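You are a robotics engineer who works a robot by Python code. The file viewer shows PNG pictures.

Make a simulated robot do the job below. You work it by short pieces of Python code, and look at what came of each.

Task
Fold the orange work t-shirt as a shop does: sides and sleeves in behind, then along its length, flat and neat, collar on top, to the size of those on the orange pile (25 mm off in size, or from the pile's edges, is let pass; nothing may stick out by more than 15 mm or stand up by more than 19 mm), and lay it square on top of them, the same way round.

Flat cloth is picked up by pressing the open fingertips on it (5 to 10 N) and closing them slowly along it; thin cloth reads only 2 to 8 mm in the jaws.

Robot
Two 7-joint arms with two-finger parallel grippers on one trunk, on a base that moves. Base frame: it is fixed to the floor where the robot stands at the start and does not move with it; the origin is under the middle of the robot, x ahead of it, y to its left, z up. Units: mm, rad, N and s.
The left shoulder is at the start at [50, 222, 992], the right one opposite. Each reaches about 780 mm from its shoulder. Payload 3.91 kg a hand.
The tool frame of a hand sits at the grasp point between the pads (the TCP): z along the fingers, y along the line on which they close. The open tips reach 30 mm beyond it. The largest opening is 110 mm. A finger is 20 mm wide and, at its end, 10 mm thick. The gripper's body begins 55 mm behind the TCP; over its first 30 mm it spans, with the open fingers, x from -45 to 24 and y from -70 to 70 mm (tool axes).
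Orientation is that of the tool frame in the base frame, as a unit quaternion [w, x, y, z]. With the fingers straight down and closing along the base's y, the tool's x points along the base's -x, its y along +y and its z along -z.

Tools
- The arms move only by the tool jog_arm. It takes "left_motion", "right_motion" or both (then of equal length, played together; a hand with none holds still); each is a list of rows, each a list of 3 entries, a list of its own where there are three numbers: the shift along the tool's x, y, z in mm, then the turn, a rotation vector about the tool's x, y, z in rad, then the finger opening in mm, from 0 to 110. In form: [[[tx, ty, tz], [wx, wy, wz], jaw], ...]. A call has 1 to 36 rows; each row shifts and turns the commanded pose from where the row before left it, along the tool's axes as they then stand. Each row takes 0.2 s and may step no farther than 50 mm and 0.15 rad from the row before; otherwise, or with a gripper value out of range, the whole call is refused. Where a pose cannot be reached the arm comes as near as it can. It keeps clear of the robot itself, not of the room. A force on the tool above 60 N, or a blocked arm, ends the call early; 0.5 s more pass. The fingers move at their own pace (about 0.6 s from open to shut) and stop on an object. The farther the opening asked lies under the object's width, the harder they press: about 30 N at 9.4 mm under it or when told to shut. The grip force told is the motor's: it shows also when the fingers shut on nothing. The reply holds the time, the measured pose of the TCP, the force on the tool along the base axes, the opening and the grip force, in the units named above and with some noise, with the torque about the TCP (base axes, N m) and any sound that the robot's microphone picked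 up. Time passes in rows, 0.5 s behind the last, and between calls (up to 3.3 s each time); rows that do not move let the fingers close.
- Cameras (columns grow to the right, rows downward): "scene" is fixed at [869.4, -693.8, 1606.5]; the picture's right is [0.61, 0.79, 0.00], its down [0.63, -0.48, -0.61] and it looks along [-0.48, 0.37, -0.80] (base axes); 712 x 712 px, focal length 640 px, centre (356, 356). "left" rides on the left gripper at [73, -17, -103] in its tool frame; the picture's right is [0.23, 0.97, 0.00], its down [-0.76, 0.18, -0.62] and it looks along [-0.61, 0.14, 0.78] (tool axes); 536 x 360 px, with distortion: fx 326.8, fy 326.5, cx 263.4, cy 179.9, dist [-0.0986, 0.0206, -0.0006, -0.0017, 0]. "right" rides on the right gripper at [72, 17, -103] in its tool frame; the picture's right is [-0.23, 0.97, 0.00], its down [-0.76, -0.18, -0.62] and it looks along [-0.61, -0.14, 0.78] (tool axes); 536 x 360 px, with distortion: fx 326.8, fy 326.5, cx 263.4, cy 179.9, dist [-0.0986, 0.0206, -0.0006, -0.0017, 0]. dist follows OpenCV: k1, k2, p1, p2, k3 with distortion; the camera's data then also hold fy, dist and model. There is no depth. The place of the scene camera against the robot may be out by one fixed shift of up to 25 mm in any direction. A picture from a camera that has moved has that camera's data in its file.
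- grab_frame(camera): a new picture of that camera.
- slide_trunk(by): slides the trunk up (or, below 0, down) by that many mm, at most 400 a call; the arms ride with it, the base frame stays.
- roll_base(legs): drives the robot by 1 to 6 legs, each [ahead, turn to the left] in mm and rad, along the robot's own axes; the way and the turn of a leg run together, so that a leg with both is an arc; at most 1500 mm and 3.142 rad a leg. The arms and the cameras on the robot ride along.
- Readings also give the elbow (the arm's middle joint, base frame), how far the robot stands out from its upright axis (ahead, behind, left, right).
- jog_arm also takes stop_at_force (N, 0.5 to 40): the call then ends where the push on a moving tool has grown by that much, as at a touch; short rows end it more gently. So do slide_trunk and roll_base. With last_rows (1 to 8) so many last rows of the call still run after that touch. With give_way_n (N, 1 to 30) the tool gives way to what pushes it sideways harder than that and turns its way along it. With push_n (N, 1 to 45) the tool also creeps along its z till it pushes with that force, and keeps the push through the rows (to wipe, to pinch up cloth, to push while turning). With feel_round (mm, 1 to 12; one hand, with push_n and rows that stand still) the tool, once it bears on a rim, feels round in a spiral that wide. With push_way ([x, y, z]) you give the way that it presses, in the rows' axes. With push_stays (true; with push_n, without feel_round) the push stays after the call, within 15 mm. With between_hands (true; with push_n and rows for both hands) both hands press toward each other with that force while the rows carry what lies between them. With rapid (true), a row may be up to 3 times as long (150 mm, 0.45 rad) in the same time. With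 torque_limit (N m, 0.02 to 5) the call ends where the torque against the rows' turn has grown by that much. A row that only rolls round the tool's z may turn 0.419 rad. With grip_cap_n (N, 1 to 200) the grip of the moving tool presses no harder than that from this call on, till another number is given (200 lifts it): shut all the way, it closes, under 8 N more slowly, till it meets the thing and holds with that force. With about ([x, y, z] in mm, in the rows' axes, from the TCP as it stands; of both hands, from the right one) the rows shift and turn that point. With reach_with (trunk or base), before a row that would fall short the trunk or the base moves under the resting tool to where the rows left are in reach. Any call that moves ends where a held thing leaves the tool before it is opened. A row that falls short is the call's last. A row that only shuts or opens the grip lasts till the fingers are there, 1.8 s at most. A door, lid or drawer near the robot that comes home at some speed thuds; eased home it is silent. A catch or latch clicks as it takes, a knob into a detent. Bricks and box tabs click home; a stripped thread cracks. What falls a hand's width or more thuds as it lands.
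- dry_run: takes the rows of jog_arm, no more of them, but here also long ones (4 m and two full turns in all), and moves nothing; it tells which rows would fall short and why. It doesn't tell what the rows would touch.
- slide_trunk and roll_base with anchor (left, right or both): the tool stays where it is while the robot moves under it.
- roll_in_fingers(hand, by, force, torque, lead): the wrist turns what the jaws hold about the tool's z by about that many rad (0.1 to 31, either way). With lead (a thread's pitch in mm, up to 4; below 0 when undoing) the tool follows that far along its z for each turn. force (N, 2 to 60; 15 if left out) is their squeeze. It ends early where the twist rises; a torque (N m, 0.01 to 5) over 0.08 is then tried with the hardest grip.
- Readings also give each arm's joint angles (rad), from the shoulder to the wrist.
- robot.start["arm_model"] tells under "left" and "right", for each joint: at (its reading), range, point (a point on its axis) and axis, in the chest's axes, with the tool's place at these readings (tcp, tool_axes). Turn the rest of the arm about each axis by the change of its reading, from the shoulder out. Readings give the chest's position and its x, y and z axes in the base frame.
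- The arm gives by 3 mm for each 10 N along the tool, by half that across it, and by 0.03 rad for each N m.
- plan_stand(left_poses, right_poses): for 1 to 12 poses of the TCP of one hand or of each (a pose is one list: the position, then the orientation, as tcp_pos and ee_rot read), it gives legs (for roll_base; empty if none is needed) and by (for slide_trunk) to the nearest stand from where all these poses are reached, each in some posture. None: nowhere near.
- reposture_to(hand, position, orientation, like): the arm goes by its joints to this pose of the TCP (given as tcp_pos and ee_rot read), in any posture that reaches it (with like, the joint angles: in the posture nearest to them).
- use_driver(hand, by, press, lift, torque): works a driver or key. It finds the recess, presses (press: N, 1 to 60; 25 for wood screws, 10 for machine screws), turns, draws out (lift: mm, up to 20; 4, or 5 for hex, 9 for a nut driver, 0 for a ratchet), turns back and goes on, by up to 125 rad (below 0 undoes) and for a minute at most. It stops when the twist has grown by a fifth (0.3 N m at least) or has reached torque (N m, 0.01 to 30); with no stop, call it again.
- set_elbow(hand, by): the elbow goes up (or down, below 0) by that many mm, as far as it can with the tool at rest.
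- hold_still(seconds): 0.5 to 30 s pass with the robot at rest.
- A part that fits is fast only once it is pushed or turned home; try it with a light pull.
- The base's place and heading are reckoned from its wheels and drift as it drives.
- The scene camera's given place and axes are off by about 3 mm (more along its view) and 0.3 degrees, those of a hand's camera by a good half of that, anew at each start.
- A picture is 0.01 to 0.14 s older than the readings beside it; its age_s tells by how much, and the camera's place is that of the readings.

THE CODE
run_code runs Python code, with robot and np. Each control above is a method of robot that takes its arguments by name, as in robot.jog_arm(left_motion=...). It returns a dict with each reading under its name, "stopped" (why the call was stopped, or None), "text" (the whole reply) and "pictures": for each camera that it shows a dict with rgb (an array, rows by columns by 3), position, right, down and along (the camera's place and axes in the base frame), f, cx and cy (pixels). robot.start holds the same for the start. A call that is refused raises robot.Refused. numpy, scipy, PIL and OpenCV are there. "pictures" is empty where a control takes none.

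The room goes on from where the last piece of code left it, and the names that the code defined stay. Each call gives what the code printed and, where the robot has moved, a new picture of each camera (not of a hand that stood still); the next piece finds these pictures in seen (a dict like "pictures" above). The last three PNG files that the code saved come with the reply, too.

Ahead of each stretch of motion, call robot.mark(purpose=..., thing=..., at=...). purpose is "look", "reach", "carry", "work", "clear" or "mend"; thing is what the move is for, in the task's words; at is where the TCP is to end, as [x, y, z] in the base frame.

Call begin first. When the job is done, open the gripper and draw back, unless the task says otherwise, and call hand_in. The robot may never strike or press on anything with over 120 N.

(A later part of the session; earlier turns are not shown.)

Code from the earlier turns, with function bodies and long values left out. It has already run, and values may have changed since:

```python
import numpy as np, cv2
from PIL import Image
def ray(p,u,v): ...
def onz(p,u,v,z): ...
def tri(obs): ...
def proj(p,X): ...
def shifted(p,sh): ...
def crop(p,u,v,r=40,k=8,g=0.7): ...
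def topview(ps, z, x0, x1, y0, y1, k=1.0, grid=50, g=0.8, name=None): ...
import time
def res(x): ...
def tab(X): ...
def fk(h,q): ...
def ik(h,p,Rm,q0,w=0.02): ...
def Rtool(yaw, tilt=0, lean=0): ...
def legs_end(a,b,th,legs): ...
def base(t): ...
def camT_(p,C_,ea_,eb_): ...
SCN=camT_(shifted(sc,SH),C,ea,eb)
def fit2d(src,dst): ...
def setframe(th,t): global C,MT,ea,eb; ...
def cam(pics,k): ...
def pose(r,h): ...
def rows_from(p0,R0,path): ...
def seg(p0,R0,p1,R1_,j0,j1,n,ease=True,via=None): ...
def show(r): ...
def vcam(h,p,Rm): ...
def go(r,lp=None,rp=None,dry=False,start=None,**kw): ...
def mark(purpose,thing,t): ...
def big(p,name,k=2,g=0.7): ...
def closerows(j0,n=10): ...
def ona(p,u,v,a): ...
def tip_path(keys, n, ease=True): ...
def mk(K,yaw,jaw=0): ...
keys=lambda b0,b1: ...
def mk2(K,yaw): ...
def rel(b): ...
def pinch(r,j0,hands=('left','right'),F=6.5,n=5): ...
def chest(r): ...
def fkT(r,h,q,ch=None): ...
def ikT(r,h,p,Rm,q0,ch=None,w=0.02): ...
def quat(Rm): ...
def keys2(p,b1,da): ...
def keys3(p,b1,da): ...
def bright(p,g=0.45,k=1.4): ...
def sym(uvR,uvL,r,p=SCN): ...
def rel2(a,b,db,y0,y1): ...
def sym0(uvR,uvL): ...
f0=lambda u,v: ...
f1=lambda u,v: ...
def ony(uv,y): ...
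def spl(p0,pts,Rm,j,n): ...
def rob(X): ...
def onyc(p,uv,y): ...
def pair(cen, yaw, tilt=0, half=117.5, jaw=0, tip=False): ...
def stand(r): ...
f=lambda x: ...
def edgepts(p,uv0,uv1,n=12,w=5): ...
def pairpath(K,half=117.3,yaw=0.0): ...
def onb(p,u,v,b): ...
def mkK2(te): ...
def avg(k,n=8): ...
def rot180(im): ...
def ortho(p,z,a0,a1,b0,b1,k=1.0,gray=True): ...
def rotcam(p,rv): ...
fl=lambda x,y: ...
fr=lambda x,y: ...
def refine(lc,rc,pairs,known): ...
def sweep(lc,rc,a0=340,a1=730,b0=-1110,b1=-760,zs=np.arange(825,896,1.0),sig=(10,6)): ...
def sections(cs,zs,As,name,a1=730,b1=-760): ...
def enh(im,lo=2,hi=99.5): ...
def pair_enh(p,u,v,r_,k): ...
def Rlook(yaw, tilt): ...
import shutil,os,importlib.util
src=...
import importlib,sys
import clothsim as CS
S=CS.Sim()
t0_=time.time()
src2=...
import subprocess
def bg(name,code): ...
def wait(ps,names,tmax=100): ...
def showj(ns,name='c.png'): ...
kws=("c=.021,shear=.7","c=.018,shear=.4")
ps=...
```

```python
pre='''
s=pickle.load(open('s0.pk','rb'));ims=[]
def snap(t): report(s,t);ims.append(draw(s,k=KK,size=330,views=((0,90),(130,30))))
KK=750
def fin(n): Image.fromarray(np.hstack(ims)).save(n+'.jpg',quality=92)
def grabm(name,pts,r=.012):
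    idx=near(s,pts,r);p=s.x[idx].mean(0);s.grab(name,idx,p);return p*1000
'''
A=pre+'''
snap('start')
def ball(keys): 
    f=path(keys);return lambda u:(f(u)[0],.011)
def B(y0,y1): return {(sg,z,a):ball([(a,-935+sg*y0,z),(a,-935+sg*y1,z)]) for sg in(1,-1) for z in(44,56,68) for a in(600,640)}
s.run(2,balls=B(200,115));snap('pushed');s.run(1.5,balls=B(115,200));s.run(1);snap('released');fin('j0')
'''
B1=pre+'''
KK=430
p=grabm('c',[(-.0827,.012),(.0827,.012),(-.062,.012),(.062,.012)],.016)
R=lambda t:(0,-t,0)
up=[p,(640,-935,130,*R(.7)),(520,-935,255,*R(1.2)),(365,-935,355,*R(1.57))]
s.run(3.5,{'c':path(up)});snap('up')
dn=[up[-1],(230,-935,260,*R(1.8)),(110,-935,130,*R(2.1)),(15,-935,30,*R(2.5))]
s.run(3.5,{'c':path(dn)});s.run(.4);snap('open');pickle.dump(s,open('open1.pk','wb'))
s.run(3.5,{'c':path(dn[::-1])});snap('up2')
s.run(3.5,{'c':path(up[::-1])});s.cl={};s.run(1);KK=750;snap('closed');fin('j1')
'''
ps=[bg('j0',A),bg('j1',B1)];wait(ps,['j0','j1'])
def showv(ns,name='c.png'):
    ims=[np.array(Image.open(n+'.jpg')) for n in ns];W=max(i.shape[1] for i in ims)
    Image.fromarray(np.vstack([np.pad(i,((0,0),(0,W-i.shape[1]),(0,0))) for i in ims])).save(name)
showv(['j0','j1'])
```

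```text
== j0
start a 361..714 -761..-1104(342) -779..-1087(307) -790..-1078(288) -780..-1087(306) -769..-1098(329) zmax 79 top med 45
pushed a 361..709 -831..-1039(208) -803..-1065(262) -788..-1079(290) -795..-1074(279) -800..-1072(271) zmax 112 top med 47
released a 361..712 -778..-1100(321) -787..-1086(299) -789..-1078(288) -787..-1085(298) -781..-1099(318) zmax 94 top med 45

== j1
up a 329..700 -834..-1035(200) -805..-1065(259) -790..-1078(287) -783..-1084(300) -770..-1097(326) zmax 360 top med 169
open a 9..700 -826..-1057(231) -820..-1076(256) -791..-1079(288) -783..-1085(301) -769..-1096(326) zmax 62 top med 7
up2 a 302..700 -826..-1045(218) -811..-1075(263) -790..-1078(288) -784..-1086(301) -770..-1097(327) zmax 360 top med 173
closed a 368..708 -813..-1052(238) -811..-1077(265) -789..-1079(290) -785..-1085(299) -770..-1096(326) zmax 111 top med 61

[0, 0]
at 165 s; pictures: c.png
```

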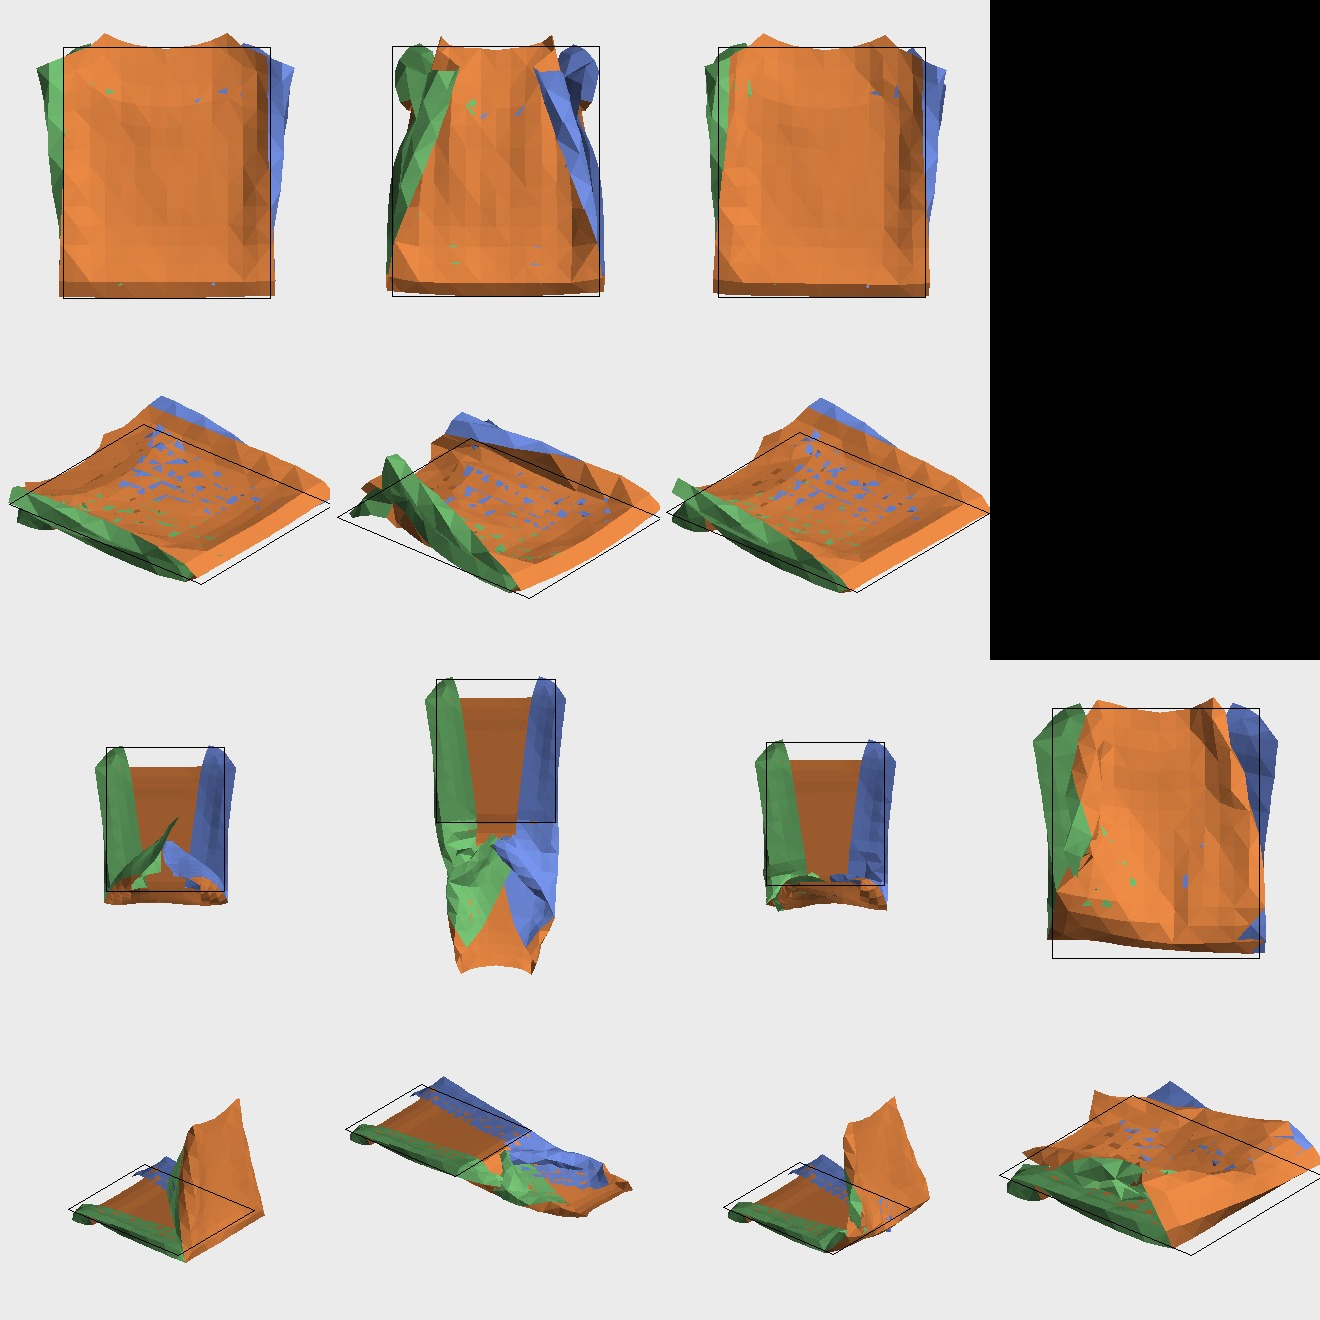

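```python
pre2='''
ims=[]
def snap(t,K=750): report(s,t);ims.append(draw(s,k=K,size=330,views=((0,90),(130,30))))
def fin(n): Image.fromarray(np.hstack(ims)).save(n+'.jpg',quality=92)
def grabm(name,pts,r=.012):
    idx=near(s,pts,r);p=s.x[idx].mean(0);s.grab(name,idx,p);return p*1000
def load(n='s0.pk'):
    global s;s=pickle.load(open(n,'rb'))
def arc(p,h,L=325,extra=0):
    ks=[]
    for t in np.linspace(0,1,5):
        z=h*t;ks.append((p[0]-(L-np.sqrt(L*L-z*z))-extra*t,p[1],p[2]+z))
    return ks
'''
def partial(pts,name,hs): return pre2+'''
for h in %s:
    load();p=grabm('c',%s,.016);ks=arc(p,h,extra=h*.1)
    s.run(1+h/150,{'c':path(ks)});s.run(.3);report(s,'  top %%d'%%h)
    s.run(1+h/150,{'c':path(ks[::-1])});s.cl={};s.run(.6);snap('h=%%d'%%h)
fin('%s')
'''%(hs,pts,name)
ps=[bg('j0',partial("[(-.0827,.012),(.0827,.012),(-.062,.012),(.062,.012)]",'j0',(70,110,150,200,250))),bg('j1',partial("[(-.0207,.03),(.0207,.03),(0,.03)]",'j1',(70,110,150,200,250)))];wait(ps,['j0','j1'],130)
showv(['j0','j1'])
```

```text
== j0
  top 70 a 362..700 -760..-1104(344) -776..-1090(313) -790..-1078(288) -780..-1087(306) -768..-1098(330) zmax 107 top med 50
h=70 a 361..714 -761..-1103(342) -779..-1087(308) -790..-1078(288) -780..-1087(306) -769..-1098(329) zmax 79 top med 45
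  top 110 a 363..700 -767..-1100(333) -775..-1092(317) -790..-1079(289) -780..-1087(306) -769..-1098(328) zmax 147 top med 55
h=110 a 361..714 -761..-1103(342) -779..-1087(307) -790..-1078(288) -780..-1087(306) -769..-1098(329) zmax 79 top med 45
  top 150 a 363..700 -778..-1088(310) -776..-1090(313) -790..-1079(288) -781..-1086(304) -769..-1097(328) zmax 187 top med 62
h=150 a 362..714 -761..-1102(341) -779..-1087(308) -790..-1078(288) -780..-1086(306) -769..-1098(329) zmax 80 top med 45
  top 200 a 362..700 -796..-1069(272) -783..-1083(300) -790..-1079(289) -783..-1084(300) -769..-1097(327) zmax 237 top med 83
h=200 a 362..715 -762..-1101(338) -779..-1087(307) -790..-1079(288) -781..-1086(305) -769..-1098(328) zmax 81 top med 45
  top 250 a 359..700 -813..-1053(240) -794..-1075(281) -790..-1079(288) -784..-1083(299) -769..-1097(327) zmax 287 top med 113
h=250 a 361..713 -761..-1099(338) -779..-1087(307) -790..-1078(287) -781..-1086(304) -769..-1098(328) zmax 82 top med 44

== j1
  top 70 a 361..709 -760..-1104(343) -779..-1088(308) -790..-1078(288) -780..-1087(306) -768..-1098(329) zmax 102 top med 50
h=70 a 361..714 -761..-1103(342) -779..-1087(307) -790..-1078(288) -780..-1087(306) -769..-1098(329) zmax 79 top med 45
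  top 110 a 362..700 -763..-1103(339) -779..-1088(308) -790..-1078(288) -780..-1086(306) -769..-1098(328) zmax 142 top med 59
h=110 a 361..714 -761..-1103(341) -779..-1087(307) -790..-1078(288) -780..-1087(306) -768..-1098(329) zmax 79 top med 45
  top 150 a 361..700 -780..-1086(305) -784..-1084(299) -790..-1078(288) -781..-1086(304) -769..-1097(328) zmax 182 top med 65
h=150 a 361..713 -761..-1102(340) -780..-1087(307) -790..-1078(288) -780..-1086(306) -768..-1098(329) zmax 80 top med 45
  top 200 a 360..700 -800..-1066(266) -789..-1077(288) -790..-1078(288) -782..-1084(302) -770..-1097(327) zmax 232 top med 86
h=200 a 361..713 -762..-1101(338) -780..-1087(306) -790..-1078(287) -781..-1086(305) -769..-1098(329) zmax 81 top med 45
  top 250 a 359..700 -826..-1039(212) -798..-1068(270) -790..-1078(287) -783..-1083(299) -769..-1097(327) zmax 282 top med 121
h=250 a 360..712 -762..-1099(337) -780..-1086(306) -791..-1078(287) -781..-1086(304) -769..-1098(328) zmax 82 top med 44

[0, 0]
at 165 s; pictures: c.png
```

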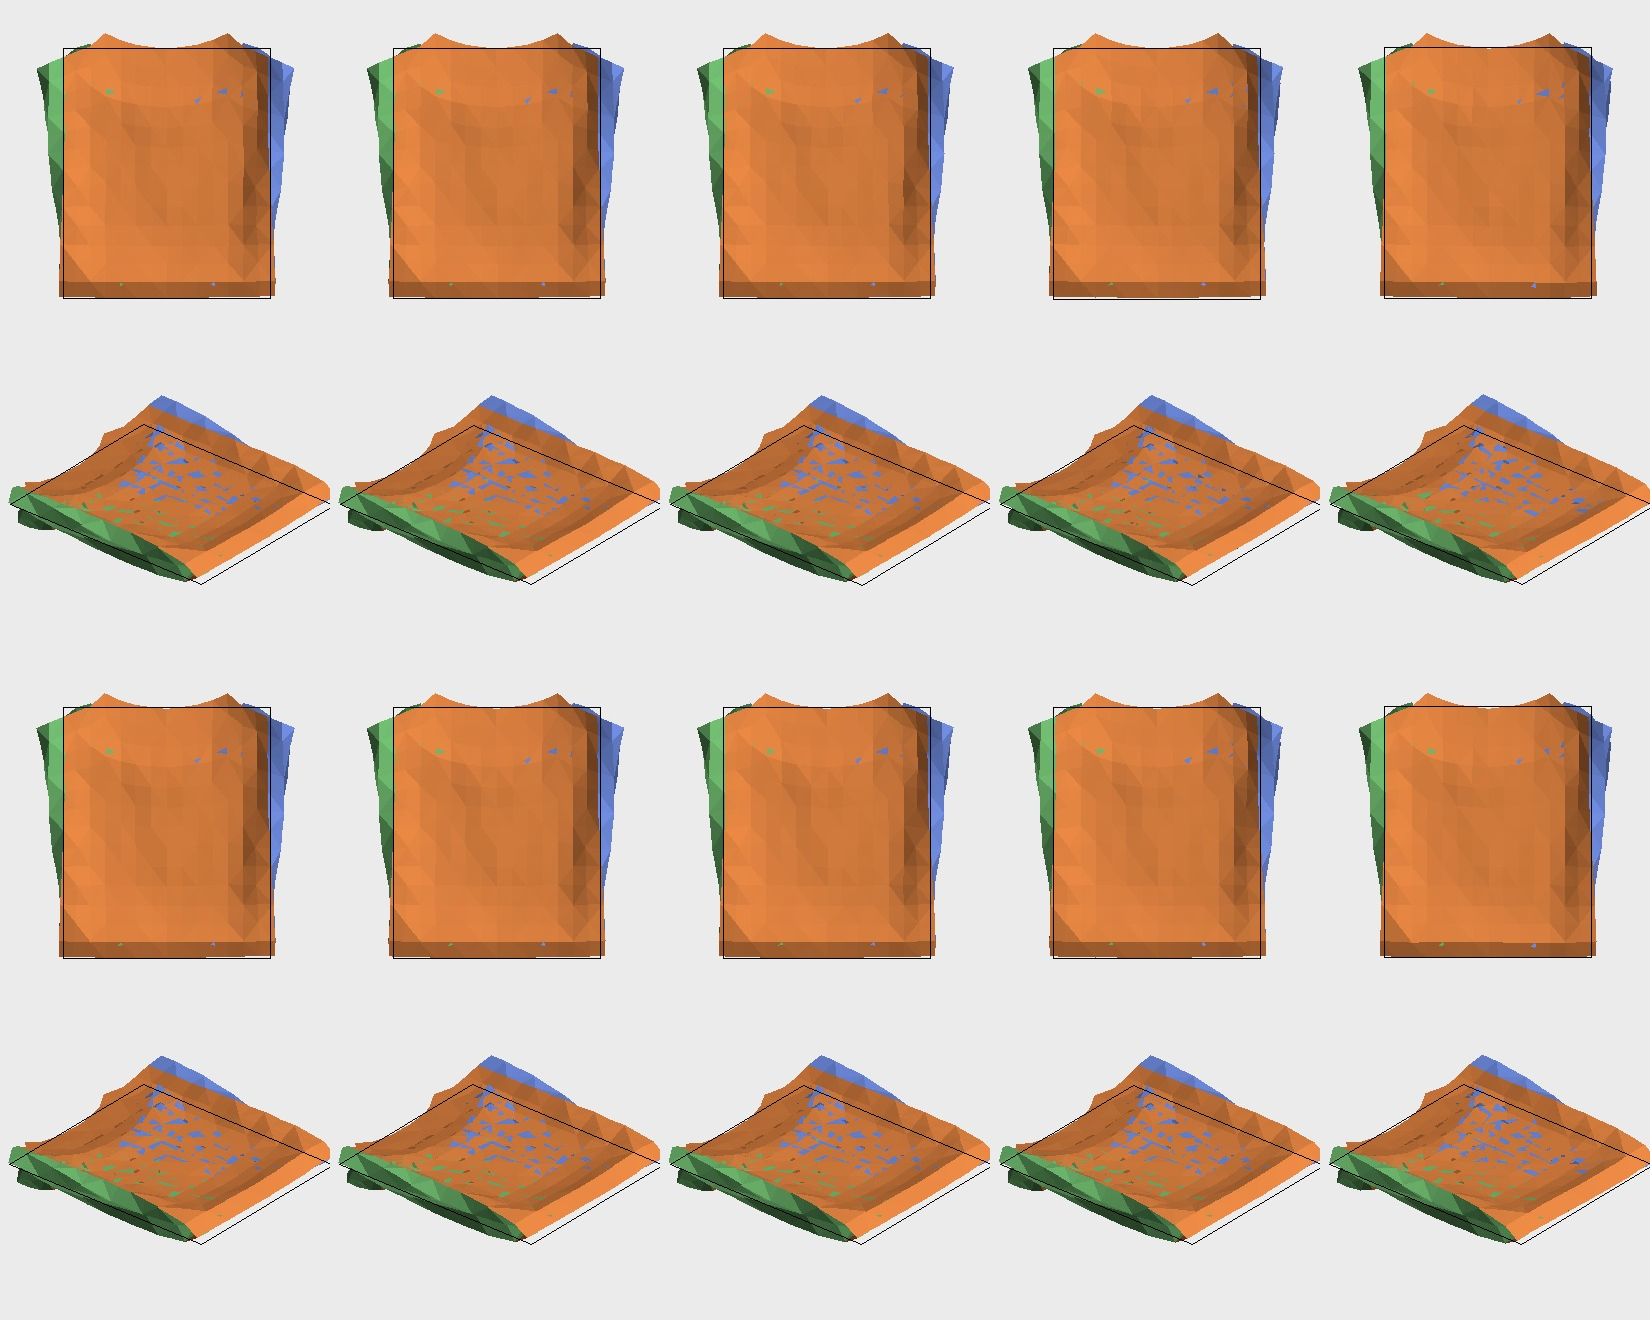

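```python
J0=pre2+'''
load()
def flaps(t):
    T=s.T;TU=s.TU;k=abs(TU[:,0])>.14;s.T=T[k];s.TU=TU[k];ims.append(draw(s,k=750,size=330,views=((0,90),(130,30))));s.T=T;s.TU=TU
flaps('')
for h in (290,315):
    load();p=grabm('c',[(-.0827,.012),(.0827,.012),(-.062,.012),(.062,.012)],.016);ks=arc(p,h,L=335,extra=h*.1)
    s.run(1+h/150,{'c':path(ks)});s.run(.3);report(s,'  top %d'%h)
    s.run(1+h/150,{'c':path(ks[::-1])});s.cl={};s.run(.6);snap('h=%d'%h)
for h,dy in ((60,60),(150,60)):
    load();P={};Q={}
    for sg in(1,-1):
        p=grabm(sg,[(sg*.1653,.045),(sg*.1653,.069),(sg*.186,.052),(sg*.186,.075)],.01);d=np.array([0,-sg,0.])
        top=p+d*(dy+25)+[-h*h/600-10,0,h];end=p+d*dy+[-6,0,0]
        P[sg]=path([p,p+d*20+[-h*h/2000,0,h*.6],top]);Q[sg]=path([top,end+d*10+[-h*h/3000,0,h*.4],end])
    s.run(2,P);s.run(2,Q);s.cl={};s.run(1);snap('corner h=%d'%h)
fin('j0')
'''
J1=pre2+'''
for w,nm in((.045,'mid'),(.085,'wide')):
    load();s.pile=False;s.x+=[-.36,0,-.03];s.fg[:]=0;s.run(.8);report(s,'on table')
    c=s.x[near(s,[(0,.05)],.02)].mean(0)
    idx=np.where((abs(s.x[:,0]-c[0]+.004)<.016)&(abs(abs(s.x[:,1]-c[1])-w)<.014))[0];print(np.round(s.U[idx]*1000).astype(int).tolist())
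    p=s.x[idx].mean(0);s.grab('c',idx,p);p=p*1000
    R=lambda t:(0,-t,0)
    s.run(3,{'c':path([p,(p[0]-60,p[1],130,*R(.8)),(p[0]-100,p[1],260,*R(1.4)),(p[0]-100,p[1],400,*R(1.57))])});s.run(.5);s.pile=True
    ims.append(draw(s,k=750,size=330,views=((0,90),(160,10))));report(s,'hang')
    s.run(2,{'c':path([(p[0]-100,p[1],400,*R(1.57)),(375,p[1],370,*R(1.57)),(380,p[1],340,*R(1.57))])});s.run(.3)
    s.run(4,{'c':path([(380,p[1],340,*R(1.57)),(420,p[1],310,*R(1.5)),(500,p[1],235,*R(1.3)),(600,p[1],125,*R(.8)),(668,p[1],50,*R(.1))])});s.cl={};s.run(.8);snap(nm)
fin('j1')
'''
ps=[bg('j0',J0),bg('j1',J1)];wait(ps,['j0','j1'],130);showv(['j0','j1'])
```

```text
== j0
  top 290 a 359..700 -829..-1039(209) -795..-1077(281) -790..-1078(288) -784..-1083(299) -769..-1097(327) zmax 327 top med 146
h=290 a 360..711 -755..-1096(341) -777..-1085(307) -791..-1078(287) -781..-1086(304) -769..-1097(328) zmax 82 top med 44
  top 315 a 342..700 -829..-1037(207) -798..-1073(275) -790..-1079(288) -784..-1083(298) -770..-1097(326) zmax 352 top med 168
h=315 a 362..708 -750..-1107(356) -774..-1088(314) -790..-1079(288) -781..-1086(304) -768..-1097(329) zmax 78 top med 44
corner h=60 a 361..712 -760..-1103(343) -779..-1086(307) -790..-1078(287) -781..-1086(305) -769..-1098(328) zmax 78 top med 44
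corner h=150 a 384..742 -777..-1093(316) -777..-1091(314) -790..-1079(288) -783..-1084(301) -769..-1097(327) zmax 99 top med 45

== j1
on table a 2..353 -762..-1096(333) -779..-1087(308) -789..-1079(289) -782..-1083(301) -769..-1093(323) zmax 66 top med 12
[[-41, 44], [-41, 651], [41, 44], [41, 651]]
hang a 109..319 -834..-1039(204) -847..-1038(190) -837..-1040(203) -862..-1024(162) -846..-983(136) zmax 434 top med 254
mid a 372..719 -815..-1071(255) -831..-1057(226) -817..-1038(220) -857..-1028(171) -842..-985(142) zmax 127 top med 74
on table a 2..353 -762..-1096(333) -779..-1087(308) -789..-1079(289) -782..-1083(301) -769..-1093(323) zmax 66 top med 12
[[-248, 651], [-103, 47], [-83, 59], [-83, 651], [83, 59], [83, 651], [248, 651]]
hang a 171..247 -773..-1072(298) -782..-1083(301) -790..-1080(290) -784..-1083(298) -776..-1098(322) zmax 454 top med 264
wide a 383..715 -782..-1069(286) -781..-1079(297) -790..-1077(286) -804..-1072(267) -805..-1093(287) zmax 86 top med 68

[0, 0]
at 165 s; pictures: c.png
```

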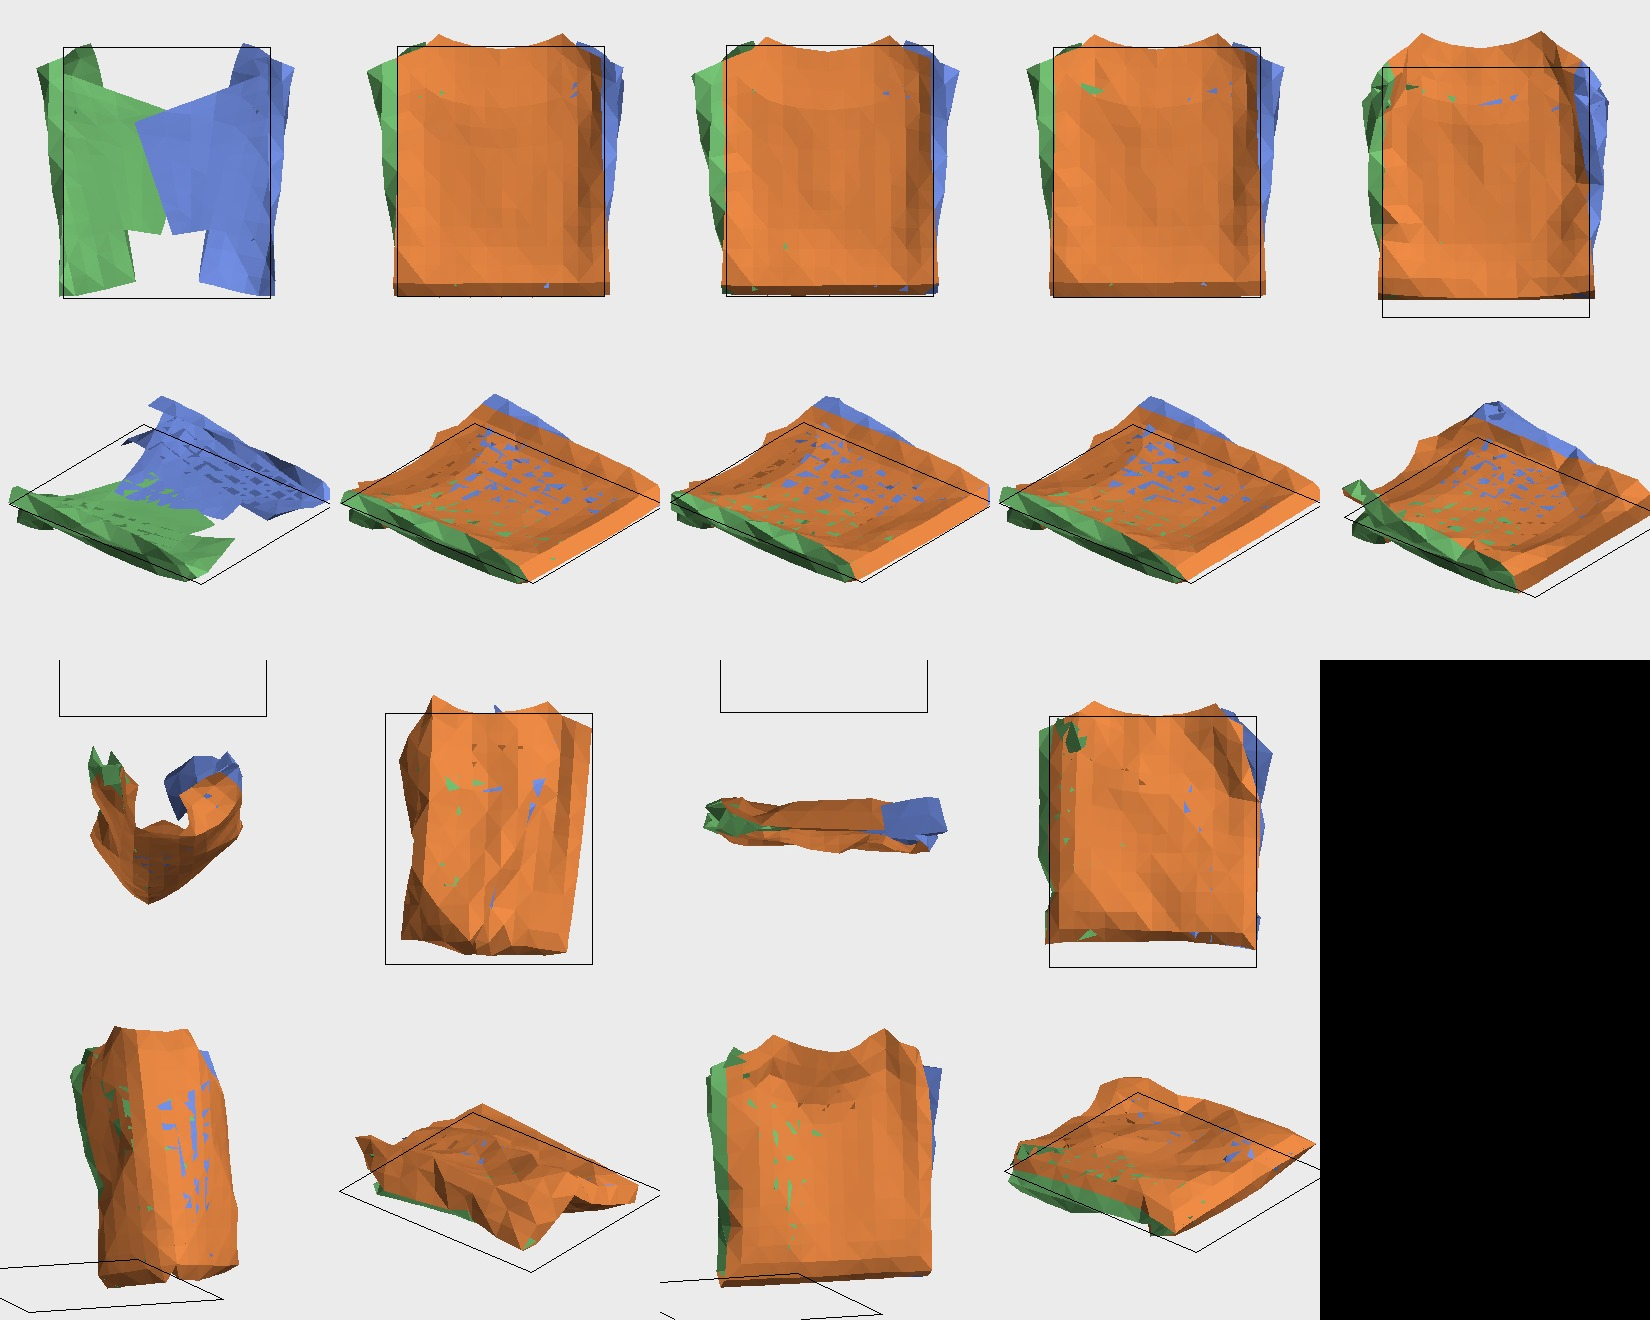

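```python
def fv(n,kws): return pre2+'''
for kw in %s:
    print(kw);s,im=base(c=.021,shear=.7,**kw);ims+=[cv2.resize(i,None,fx=.52,fy=.52,interpolation=cv2.INTER_AREA) for i in im]
fin('%s')
'''%(kws,n)
ps=[bg('j0',fv('j0',"[dict(ub=(.062,.0827),uf=(.2067,)),dict(ub=(.0413,.062),uf=(.2273,))]")),bg('j1',fv('j1',"[dict(ub=(.0827,.1033),uf=(.186,)),dict(ub=(.062,.0827),uf=())]"))];wait(ps,['j0','j1'],130);showv(['j0','j1'])
```

```text
== j0
{'ub': (0.062, 0.0827), 'uf': (0.2067,)}
strip a 0..697 -792..-1075(282) -794..-1073(278) -795..-1072(277) -795..-1072(276) -796..-1072(276) zmax 23 top med 7
hang a 276..396 -801..-1066(265) -800..-1069(268) -792..-1074(281) -802..-1065(262) -809..-1058(248) zmax 412 top med 247
touch a 676..765 -787..-1076(288) -795..-1073(278) -793..-1076(283) -796..-1068(272) -807..-1057(250) zmax 329 top med 180
laid a 358..713 -793..-1086(293) -793..-1078(284) -792..-1078(286) -792..-1080(287) -793..-1082(288) zmax 59 top med 45
{'ub': (0.0413, 0.062), 'uf': (0.2273,)}
strip a 0..697 -792..-1075(282) -794..-1073(278) -795..-1072(277) -795..-1072(276) -796..-1072(276) zmax 23 top med 7
hang a 275..397 -807..-1060(253) -800..-1067(266) -792..-1074(281) -805..-1061(256) -814..-1052(237) zmax 412 top med 246
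touch a 667..765 -795..-1075(279) -796..-1072(276) -793..-1076(283) -808..-1065(257) -817..-1045(227) zmax 326 top med 180
laid a 356..712 -795..-1063(268) -792..-1071(278) -790..-1077(287) -801..-1069(268) -833..-1069(236) zmax 82 top med 52

== j1
{'ub': (0.0827, 0.1033), 'uf': (0.186,)}
strip a 0..697 -792..-1075(282) -794..-1073(278) -795..-1072(277) -795..-1072(276) -796..-1072(276) zmax 23 top med 7
hang a 278..396 -791..-1072(281) -795..-1071(276) -792..-1074(281) -797..-1070(273) -802..-1068(266) zmax 412 top med 247
touch a 676..765 -782..-1084(302) -794..-1075(280) -793..-1076(283) -798..-1070(271) -790..-1074(284) zmax 323 top med 179
laid a 354..707 -777..-1092(314) -792..-1077(285) -791..-1078(287) -791..-1079(287) -792..-1078(286) zmax 63 top med 46
{'ub': (0.062, 0.0827), 'uf': ()}
strip a 0..697 -792..-1075(282) -794..-1073(278) -795..-1072(277) -795..-1072(276) -796..-1072(276) zmax 23 top med 7
hang a 236..411 -730..-1129(398) -772..-1092(319) -798..-1067(269) -793..-1071(277) -791..-1077(286) zmax 412 top med 247
touch a 585..765 -735..-1141(406) -778..-1105(327) -805..-1078(272) -793..-1091(297) -807..-1060(252) zmax 321 top med 177
laid a 363..705 -739..-1150(411) -779..-1109(330) -797..-1076(279) -776..-1052(275) -815..-1038(222) zmax 101 top med 63

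[0, 0]
at 165 s; pictures: c.png
```

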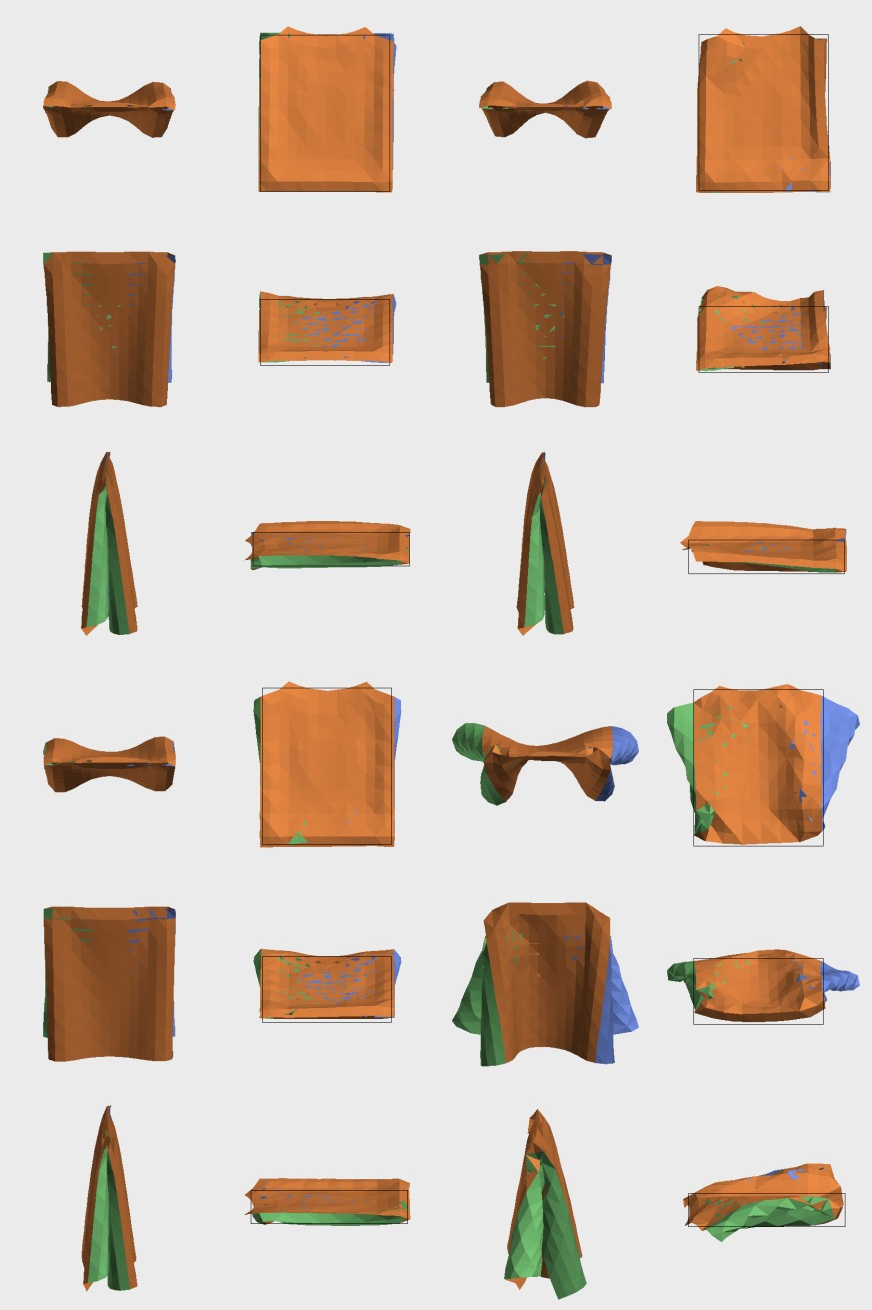

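```python
import inspect, os
from PIL import Image
for k in ('left','right','scene'):
    g=robot.grab_frame(camera=k)
    im=g['pictures'][k]['rgb']
    Image.fromarray(im).resize((im.shape[1]*2,im.shape[0]*2) if k!='scene' else (im.shape[1],im.shape[0]),Image.LANCZOS).save('now_%s.png'%k)
import types
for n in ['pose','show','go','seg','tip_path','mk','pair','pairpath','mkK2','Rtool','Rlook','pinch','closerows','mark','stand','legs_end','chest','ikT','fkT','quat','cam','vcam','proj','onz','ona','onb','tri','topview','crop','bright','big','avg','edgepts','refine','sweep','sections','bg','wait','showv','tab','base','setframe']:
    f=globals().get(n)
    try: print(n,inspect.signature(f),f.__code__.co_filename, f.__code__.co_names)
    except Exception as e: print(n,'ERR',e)
```

```text
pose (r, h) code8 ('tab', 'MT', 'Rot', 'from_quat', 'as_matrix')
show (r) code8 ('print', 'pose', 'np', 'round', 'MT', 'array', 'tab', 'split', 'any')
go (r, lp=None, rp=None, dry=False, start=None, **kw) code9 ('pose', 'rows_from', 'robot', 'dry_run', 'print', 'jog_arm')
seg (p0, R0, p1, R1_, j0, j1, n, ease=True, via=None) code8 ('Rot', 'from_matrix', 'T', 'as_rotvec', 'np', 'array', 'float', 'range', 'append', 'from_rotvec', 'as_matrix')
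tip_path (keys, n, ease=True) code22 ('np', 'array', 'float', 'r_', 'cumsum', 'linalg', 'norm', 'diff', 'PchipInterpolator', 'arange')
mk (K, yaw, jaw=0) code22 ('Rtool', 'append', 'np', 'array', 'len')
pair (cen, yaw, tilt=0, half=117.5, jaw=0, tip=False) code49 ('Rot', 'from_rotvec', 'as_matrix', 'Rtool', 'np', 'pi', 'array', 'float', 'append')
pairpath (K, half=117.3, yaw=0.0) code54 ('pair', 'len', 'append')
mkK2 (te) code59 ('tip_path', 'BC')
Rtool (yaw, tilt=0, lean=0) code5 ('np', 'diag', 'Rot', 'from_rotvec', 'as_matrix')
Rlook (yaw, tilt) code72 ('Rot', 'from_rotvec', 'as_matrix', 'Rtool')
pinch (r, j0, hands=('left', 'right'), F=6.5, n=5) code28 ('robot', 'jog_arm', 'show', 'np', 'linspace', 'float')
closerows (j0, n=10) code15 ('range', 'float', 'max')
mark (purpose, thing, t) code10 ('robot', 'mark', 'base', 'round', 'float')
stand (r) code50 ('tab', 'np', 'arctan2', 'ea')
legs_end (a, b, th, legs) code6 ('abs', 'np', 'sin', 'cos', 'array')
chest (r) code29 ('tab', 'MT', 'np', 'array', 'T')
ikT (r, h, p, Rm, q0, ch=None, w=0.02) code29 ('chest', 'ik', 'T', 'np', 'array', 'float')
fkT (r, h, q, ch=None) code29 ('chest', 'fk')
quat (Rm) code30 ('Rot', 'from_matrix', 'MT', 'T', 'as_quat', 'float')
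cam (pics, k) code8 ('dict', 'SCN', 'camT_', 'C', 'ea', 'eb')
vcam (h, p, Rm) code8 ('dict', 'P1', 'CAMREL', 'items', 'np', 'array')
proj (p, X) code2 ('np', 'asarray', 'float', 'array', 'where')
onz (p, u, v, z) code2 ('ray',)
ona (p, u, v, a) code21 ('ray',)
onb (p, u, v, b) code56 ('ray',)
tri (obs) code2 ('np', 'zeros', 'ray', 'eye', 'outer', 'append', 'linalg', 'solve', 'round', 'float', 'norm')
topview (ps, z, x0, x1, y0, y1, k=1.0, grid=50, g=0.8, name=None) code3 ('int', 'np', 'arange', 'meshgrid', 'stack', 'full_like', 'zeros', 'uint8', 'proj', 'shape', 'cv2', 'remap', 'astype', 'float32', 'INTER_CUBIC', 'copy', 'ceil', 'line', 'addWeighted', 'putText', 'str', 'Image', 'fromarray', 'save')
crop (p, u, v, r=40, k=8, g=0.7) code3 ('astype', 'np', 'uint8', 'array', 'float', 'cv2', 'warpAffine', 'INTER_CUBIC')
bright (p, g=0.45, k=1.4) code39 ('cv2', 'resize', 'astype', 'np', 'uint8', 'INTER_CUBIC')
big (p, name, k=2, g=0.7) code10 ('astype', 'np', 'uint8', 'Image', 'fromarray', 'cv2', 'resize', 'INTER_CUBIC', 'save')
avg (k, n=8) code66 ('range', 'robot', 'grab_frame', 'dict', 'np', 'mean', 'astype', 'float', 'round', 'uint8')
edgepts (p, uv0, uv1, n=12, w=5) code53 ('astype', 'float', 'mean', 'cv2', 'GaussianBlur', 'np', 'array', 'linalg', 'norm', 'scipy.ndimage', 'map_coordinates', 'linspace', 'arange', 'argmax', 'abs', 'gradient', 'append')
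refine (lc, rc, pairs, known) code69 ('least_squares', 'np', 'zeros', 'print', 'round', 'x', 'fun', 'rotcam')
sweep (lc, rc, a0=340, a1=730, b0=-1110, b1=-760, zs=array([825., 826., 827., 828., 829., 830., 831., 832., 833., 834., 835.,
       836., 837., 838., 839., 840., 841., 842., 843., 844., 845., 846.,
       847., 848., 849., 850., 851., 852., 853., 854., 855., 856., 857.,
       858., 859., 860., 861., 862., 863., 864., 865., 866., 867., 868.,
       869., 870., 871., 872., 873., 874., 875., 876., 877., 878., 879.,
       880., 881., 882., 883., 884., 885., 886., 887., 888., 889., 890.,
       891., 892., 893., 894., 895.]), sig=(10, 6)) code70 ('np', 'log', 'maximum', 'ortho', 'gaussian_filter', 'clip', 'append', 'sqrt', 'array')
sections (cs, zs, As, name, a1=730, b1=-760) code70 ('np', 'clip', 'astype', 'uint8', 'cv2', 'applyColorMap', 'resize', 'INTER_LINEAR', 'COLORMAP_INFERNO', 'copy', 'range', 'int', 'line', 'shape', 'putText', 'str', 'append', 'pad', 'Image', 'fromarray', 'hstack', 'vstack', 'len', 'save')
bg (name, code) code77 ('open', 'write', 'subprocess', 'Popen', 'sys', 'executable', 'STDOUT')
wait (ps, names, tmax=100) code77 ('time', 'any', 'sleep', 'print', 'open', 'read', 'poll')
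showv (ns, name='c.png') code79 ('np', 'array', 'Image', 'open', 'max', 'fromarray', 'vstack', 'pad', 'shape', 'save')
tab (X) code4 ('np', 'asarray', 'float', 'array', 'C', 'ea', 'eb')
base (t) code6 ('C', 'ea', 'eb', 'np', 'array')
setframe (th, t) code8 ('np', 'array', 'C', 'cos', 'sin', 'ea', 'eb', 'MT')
at 165 s; pictures: now_left.png, now_right.png, now_scene.png
```

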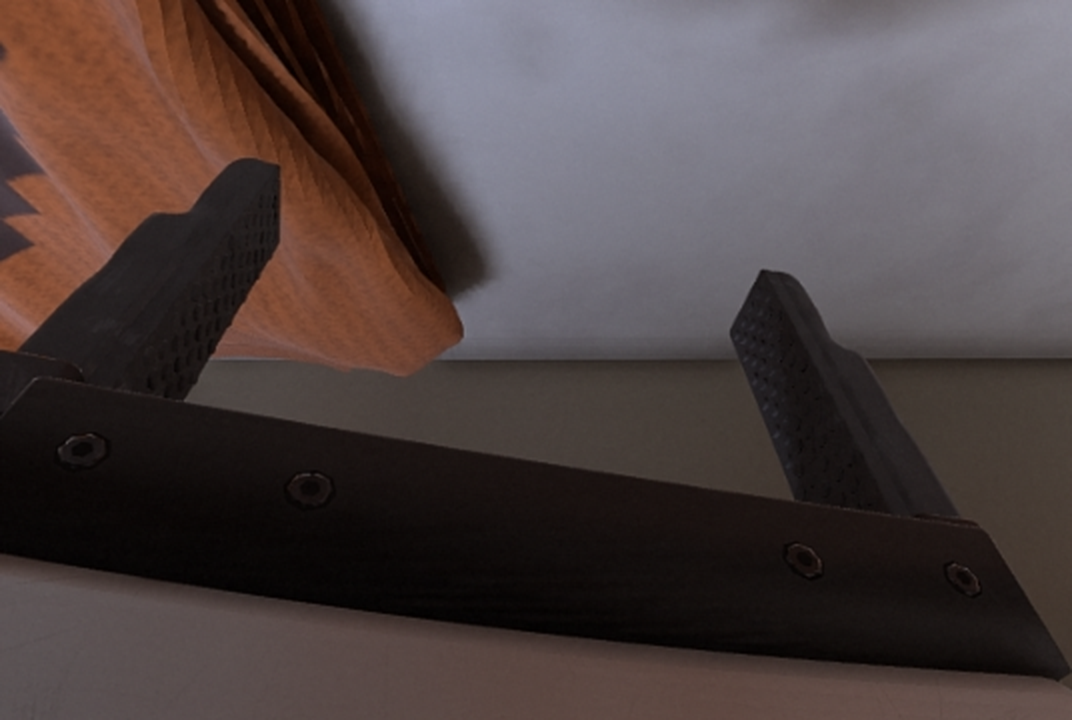

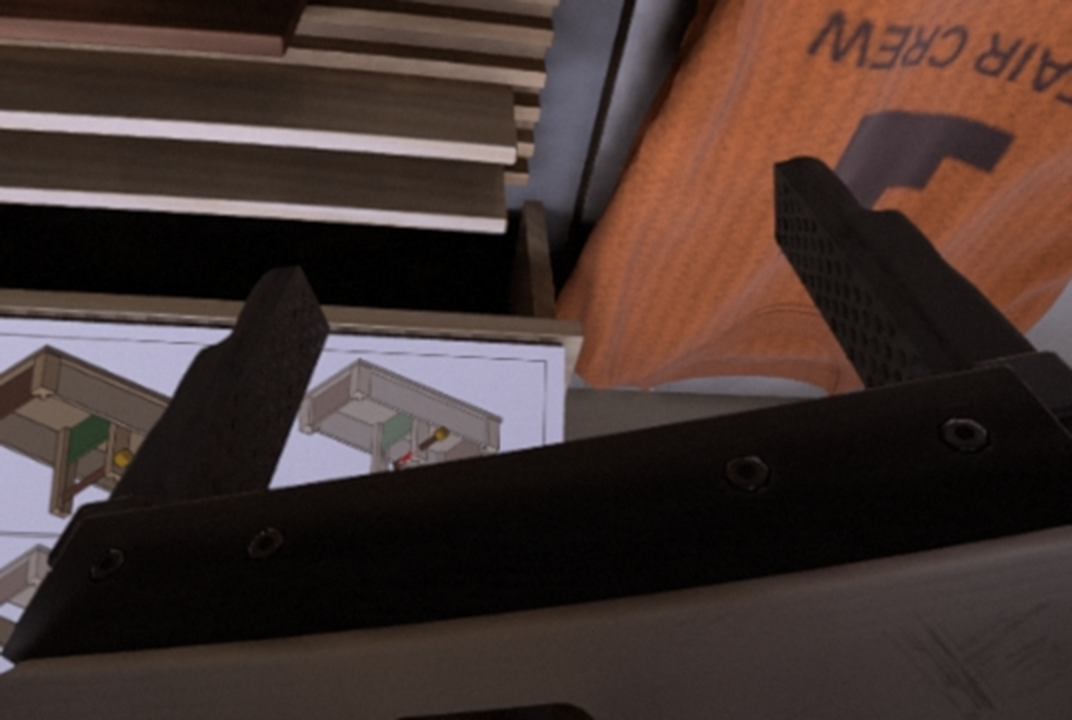

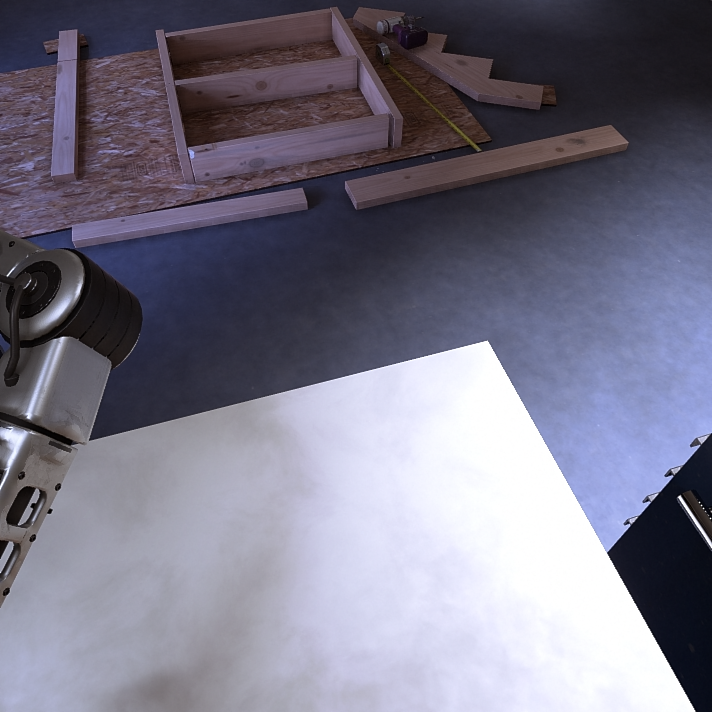

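```python
L=sorted(os.listdir('pics'))
import cv2
def ld(n): return np.array(Image.open('pics/'+n+'.png').convert('RGB'))
def sheet(ns,name,cols=3,sc=1.0,g=.75):
    ims=[]
    for n in ns:
        im=ld(n); im=(255*(im/255.)**g).astype(np.uint8)
        if 'scene' in n: im=im[200:712]
        im=cv2.resize(im,(int(536*sc),int(380*sc)),interpolation=cv2.INTER_AREA)
        cv2.putText(im,n,(5,20),0,.6,(0,255,255),2);ims.append(im)
    while len(ims)%cols: ims.append(np.zeros_like(ims[0]))
    Image.fromarray(np.vstack([np.hstack(ims[i:i+cols]) for i in range(0,len(ims),cols)])).save(name)
sheet(['008_scene','022_scene','030_scene','033_scene','038_scene','044_scene','052_scene','057_scene','060_scene','064_scene','067_scene','071_scene'],'t1.png')
sheet(['075_scene','079_scene','083_scene','088_scene','092_scene','096_scene','098_scene','100_scene','103_scene','098_left','098_right','100_left'],'t2.png')
sheet(['103_left','103_right','105_left','105_right','107_left','107_right','111_left','111_right','114_left','114_right','118_left','118_right'],'t3.png')
```

```text
at 165 s; pictures: t1.png, t2.png, t3.png
```

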